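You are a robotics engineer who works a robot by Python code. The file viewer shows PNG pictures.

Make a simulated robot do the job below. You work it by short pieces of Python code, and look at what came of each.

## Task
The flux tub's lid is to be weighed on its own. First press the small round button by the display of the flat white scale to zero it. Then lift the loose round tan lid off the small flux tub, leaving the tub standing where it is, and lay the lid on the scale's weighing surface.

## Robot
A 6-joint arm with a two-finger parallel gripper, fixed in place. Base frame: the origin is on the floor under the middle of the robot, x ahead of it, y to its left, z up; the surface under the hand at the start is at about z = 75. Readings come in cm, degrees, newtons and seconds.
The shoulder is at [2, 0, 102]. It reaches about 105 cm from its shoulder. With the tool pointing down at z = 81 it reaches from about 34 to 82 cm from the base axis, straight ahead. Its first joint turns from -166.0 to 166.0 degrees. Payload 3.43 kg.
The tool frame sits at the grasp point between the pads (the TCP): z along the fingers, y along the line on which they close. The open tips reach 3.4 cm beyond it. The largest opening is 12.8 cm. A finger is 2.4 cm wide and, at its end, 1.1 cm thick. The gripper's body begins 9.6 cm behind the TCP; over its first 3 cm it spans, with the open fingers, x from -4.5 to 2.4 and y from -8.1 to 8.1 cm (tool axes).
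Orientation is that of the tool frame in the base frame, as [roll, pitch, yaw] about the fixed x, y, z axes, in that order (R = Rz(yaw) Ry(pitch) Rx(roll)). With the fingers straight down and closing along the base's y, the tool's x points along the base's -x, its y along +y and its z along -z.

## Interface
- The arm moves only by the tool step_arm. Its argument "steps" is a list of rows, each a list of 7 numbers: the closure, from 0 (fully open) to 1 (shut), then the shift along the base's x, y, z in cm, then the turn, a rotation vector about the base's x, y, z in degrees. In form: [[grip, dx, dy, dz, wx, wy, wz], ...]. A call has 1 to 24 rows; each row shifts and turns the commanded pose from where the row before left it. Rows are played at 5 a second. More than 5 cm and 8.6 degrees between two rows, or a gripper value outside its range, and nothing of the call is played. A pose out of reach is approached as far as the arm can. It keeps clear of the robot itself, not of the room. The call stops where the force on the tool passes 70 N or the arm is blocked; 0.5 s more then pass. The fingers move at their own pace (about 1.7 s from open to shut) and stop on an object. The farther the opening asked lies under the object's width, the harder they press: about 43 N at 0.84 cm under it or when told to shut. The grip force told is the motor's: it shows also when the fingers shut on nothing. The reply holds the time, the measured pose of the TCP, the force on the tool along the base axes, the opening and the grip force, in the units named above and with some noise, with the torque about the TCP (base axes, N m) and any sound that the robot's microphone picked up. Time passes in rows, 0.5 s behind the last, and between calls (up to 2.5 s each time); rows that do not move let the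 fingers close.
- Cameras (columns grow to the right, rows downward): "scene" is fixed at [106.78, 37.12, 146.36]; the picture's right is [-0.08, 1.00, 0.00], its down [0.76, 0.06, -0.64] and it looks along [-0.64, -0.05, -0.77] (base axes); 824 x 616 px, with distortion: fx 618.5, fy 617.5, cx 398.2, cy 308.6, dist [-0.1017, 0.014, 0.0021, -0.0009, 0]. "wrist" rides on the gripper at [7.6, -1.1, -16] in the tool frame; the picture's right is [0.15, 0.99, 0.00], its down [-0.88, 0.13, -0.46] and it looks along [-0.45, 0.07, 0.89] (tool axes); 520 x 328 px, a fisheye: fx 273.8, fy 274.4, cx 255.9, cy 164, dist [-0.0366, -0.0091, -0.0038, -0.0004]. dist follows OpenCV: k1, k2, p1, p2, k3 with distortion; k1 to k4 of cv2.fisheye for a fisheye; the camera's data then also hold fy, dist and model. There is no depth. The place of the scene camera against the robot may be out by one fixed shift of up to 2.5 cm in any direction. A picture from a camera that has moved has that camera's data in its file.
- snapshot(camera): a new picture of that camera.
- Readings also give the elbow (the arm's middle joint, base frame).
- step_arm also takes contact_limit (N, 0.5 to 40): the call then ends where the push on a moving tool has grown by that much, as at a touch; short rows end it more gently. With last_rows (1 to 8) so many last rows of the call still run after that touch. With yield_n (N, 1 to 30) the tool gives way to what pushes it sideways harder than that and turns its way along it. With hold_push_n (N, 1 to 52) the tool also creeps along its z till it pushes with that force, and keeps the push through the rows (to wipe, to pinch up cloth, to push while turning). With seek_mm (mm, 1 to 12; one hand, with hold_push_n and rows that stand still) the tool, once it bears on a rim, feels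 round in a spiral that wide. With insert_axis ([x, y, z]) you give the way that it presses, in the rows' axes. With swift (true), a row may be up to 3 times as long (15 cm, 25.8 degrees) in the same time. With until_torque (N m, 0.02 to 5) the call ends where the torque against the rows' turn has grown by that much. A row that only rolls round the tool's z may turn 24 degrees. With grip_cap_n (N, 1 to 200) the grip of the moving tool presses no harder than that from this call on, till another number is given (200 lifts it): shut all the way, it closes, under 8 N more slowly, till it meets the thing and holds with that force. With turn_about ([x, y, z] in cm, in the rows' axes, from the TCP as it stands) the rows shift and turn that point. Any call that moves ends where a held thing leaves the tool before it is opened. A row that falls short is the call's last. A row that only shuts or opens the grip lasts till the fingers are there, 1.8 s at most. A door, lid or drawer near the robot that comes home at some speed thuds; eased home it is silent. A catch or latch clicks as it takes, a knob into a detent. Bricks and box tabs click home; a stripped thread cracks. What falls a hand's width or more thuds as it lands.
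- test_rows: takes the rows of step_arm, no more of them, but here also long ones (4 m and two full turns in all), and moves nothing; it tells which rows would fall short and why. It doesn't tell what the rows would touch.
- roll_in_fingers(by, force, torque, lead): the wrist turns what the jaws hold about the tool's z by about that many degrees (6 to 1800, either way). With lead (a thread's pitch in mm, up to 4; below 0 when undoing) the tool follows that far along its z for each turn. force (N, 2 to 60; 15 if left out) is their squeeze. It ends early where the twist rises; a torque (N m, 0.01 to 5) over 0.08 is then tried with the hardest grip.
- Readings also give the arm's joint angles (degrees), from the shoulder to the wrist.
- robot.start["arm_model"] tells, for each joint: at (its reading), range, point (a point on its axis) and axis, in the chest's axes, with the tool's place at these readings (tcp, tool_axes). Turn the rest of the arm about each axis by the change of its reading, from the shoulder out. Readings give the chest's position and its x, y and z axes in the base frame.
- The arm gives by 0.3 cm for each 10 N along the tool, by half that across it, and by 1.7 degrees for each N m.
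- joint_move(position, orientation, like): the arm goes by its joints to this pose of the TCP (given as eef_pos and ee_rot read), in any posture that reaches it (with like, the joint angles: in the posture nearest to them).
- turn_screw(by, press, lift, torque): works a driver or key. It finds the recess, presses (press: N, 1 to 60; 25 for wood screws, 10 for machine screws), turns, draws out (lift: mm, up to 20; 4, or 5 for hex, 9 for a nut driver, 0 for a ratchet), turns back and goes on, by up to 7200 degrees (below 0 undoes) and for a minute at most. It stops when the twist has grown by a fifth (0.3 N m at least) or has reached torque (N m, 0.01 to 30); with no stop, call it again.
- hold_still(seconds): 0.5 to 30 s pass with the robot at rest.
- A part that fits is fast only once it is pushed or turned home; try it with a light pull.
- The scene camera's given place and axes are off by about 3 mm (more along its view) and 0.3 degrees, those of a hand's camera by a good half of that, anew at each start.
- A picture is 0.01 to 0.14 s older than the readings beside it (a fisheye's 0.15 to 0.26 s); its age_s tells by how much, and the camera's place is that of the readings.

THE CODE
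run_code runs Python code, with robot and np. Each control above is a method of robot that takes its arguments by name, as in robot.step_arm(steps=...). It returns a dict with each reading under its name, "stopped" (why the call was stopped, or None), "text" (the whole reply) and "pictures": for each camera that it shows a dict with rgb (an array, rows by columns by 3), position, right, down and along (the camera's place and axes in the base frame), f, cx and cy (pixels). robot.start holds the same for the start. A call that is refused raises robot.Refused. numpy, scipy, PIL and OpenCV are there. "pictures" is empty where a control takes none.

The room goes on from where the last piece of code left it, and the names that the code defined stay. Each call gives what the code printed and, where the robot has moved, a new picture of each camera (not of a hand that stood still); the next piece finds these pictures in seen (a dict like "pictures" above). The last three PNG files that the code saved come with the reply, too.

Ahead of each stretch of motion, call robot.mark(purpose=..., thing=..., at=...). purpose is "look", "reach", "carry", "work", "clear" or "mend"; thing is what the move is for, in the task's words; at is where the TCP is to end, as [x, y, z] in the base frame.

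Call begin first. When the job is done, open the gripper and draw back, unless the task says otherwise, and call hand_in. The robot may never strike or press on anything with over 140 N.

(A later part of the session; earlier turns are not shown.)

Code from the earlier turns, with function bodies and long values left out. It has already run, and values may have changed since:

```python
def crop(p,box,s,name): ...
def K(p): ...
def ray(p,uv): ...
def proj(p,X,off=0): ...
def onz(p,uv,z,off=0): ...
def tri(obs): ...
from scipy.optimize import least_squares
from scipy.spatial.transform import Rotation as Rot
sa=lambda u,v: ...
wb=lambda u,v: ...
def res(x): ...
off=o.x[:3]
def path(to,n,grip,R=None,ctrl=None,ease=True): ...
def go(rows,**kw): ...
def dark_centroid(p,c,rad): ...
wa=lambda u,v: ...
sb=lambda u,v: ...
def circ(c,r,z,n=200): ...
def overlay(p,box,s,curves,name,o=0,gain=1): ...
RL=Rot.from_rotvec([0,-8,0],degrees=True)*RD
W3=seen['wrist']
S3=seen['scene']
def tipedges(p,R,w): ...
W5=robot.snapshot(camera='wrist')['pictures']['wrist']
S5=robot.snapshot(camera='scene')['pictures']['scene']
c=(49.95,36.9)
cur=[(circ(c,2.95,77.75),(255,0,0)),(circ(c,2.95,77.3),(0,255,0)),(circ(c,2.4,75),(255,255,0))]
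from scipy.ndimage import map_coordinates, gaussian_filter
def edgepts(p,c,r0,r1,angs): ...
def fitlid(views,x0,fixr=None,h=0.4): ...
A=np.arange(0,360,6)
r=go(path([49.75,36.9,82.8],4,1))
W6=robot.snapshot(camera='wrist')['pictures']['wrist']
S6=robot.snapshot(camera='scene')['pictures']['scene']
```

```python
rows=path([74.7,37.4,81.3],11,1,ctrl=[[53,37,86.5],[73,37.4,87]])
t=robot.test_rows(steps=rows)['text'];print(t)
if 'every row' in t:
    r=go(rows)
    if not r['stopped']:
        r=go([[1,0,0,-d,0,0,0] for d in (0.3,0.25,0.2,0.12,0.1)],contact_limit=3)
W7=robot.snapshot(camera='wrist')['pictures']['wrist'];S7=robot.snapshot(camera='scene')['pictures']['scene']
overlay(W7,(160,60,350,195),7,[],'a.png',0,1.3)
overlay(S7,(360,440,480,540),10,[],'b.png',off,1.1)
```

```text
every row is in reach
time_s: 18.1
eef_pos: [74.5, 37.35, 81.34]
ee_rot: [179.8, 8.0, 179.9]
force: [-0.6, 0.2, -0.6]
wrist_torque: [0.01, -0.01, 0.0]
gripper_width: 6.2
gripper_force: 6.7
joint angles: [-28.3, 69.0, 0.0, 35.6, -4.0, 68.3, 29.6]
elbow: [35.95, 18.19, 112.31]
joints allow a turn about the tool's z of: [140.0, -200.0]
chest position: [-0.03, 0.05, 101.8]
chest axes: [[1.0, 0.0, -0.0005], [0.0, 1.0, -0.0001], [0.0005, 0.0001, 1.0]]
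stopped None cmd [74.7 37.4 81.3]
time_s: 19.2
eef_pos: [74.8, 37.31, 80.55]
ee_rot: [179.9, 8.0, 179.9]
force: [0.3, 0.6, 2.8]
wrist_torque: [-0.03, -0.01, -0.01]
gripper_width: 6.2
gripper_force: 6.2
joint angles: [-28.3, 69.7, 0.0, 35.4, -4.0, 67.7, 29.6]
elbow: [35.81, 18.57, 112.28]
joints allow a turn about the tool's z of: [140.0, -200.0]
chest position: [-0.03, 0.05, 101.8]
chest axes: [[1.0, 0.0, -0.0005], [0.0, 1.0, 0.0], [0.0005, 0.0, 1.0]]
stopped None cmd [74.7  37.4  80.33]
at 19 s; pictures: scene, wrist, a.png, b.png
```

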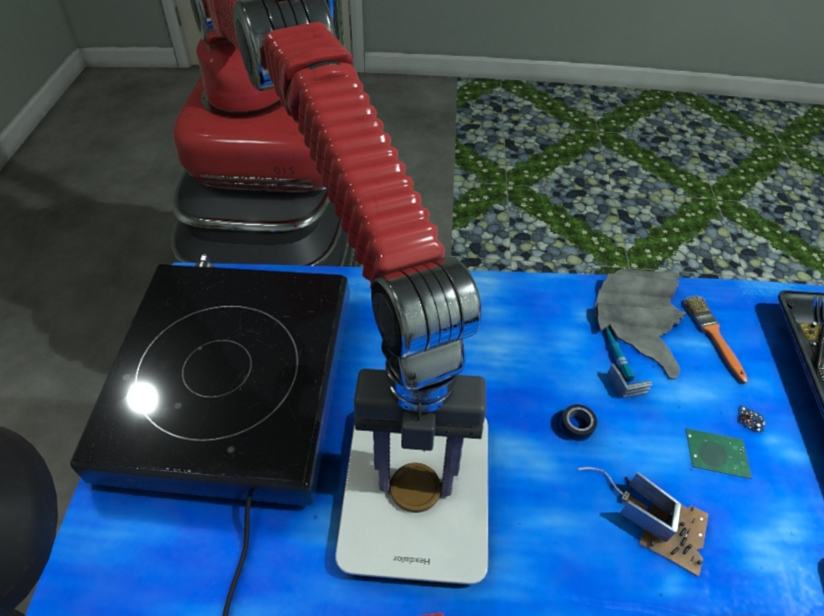

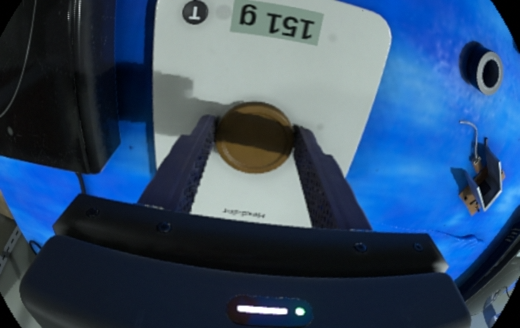

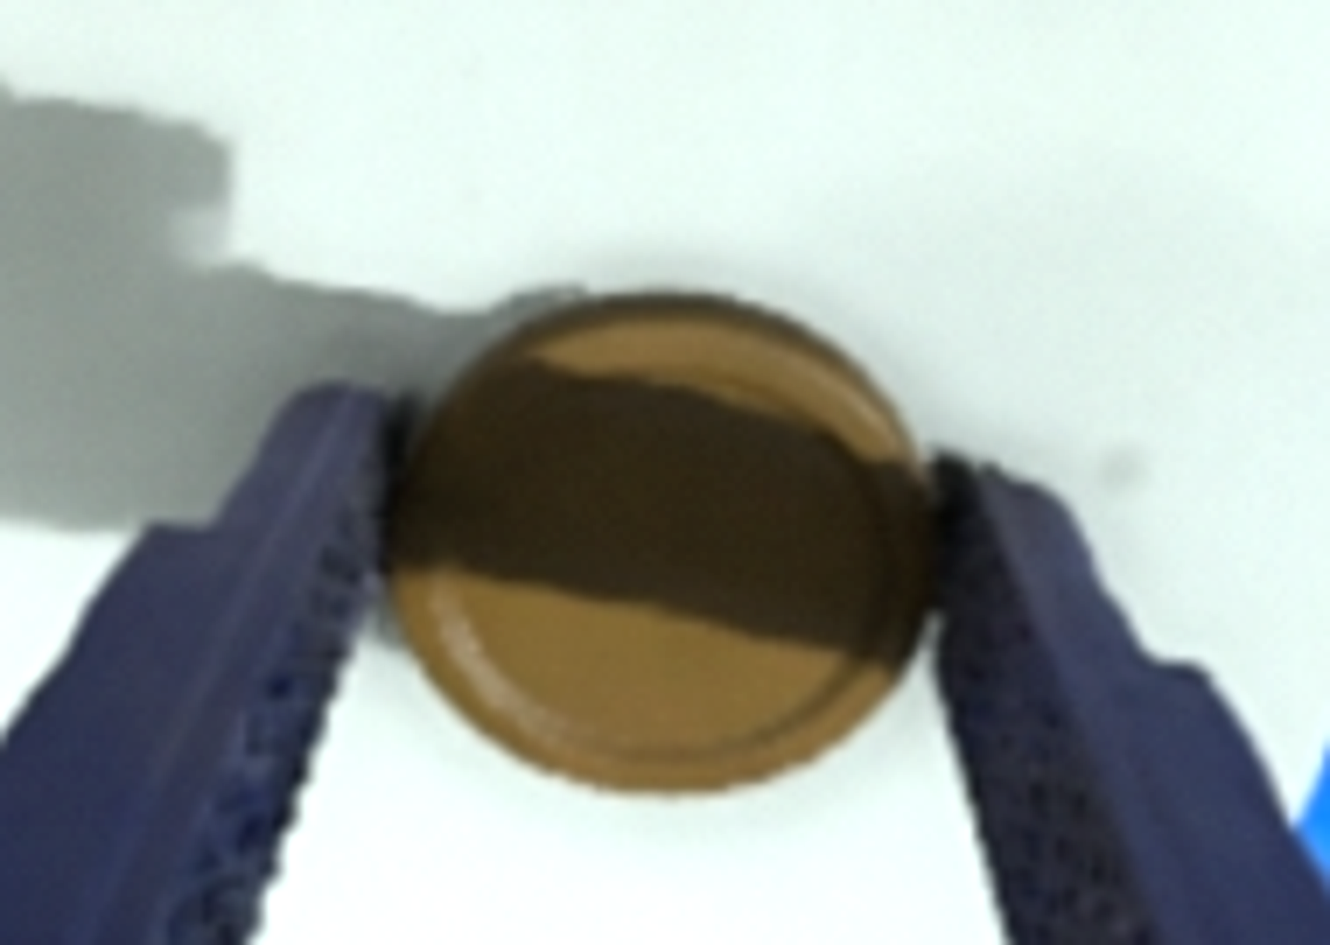

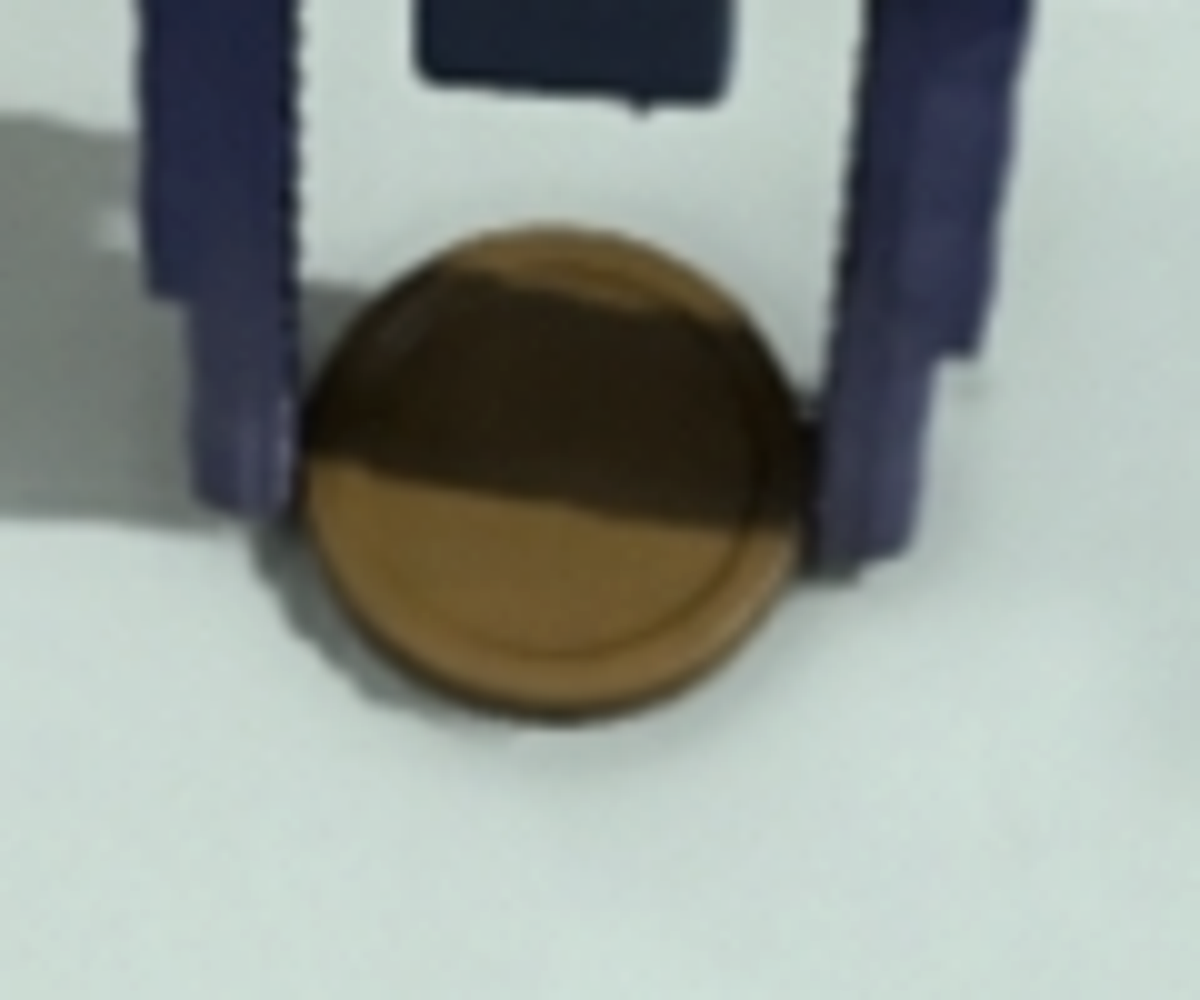

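```python
robot.mark(purpose='clear',thing='tan lid of the flux tub',at=[65,40,96])
rows=[[0.36,0,0,0,0,0,0]]+path([65,40,96],9,[0.36,0.33,0.25,0.15,0.05,0,0,0,0],ctrl=[[74,37.4,90]])
r=go(rows)
W8=robot.snapshot(camera='wrist')['pictures']['wrist'];S8=robot.snapshot(camera='scene')['pictures']['scene']
overlay(S8,(320,280,520,600),3,cur[2:],'b.png',off,1.1)
```

```text
time_s: 22.3
eef_pos: [65.03, 39.91, 95.97]
ee_rot: [179.8, 7.9, -180.0]
force: [0.6, -0.2, 0.1]
wrist_torque: [-0.01, -0.01, -0.01]
gripper_width: 12.81
gripper_force: 0.0
joint angles: [-33.8, 46.4, 0.0, 57.1, -4.5, 69.8, 35.1]
elbow: [28.54, 17.54, 126.61]
joints allow a turn about the tool's z of: [130.0, -200.0]
chest position: [-0.04, 0.05, 101.8]
chest axes: [[1.0, 0.0, -0.0004], [0.0, 1.0, -0.0001], [0.0004, 0.0001, 1.0]]
stopped None cmd [65. 40. 96.]
at 22 s; pictures: scene, wrist, b.png
```

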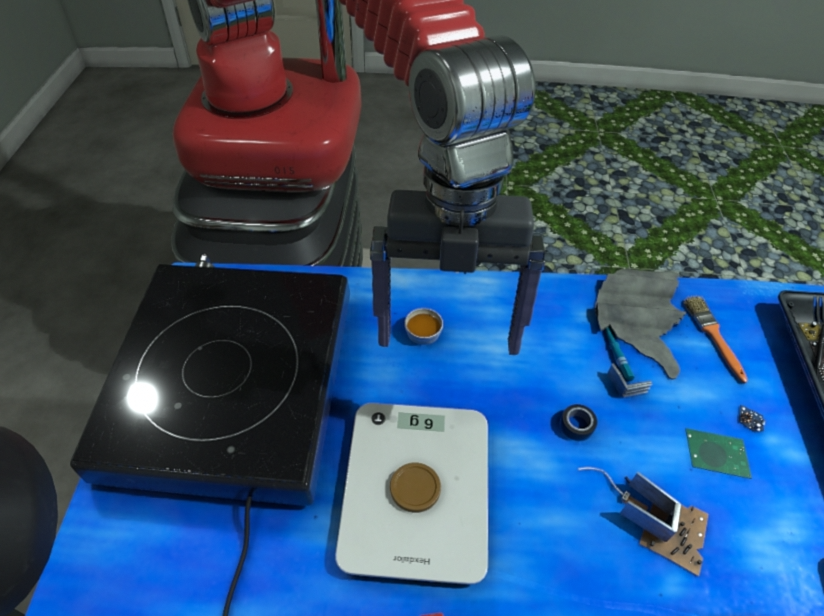

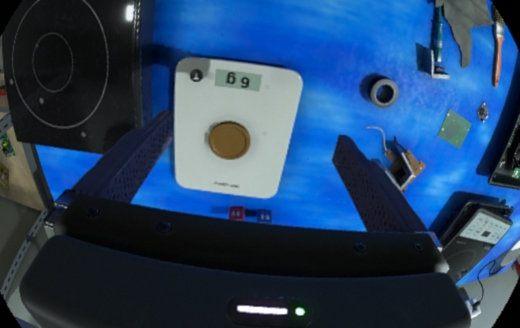

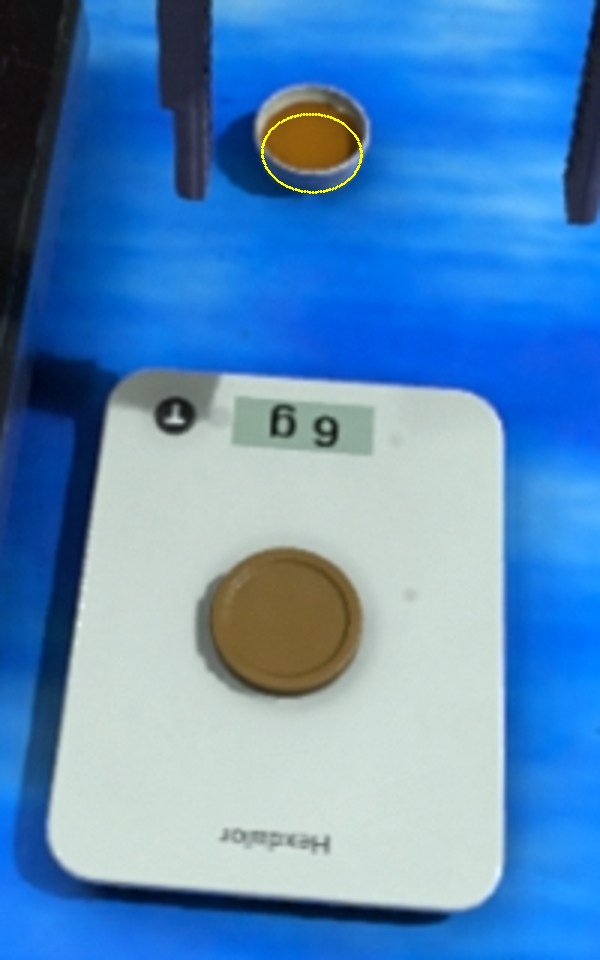

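Request:
hand_in()

```text
Handed in.
```

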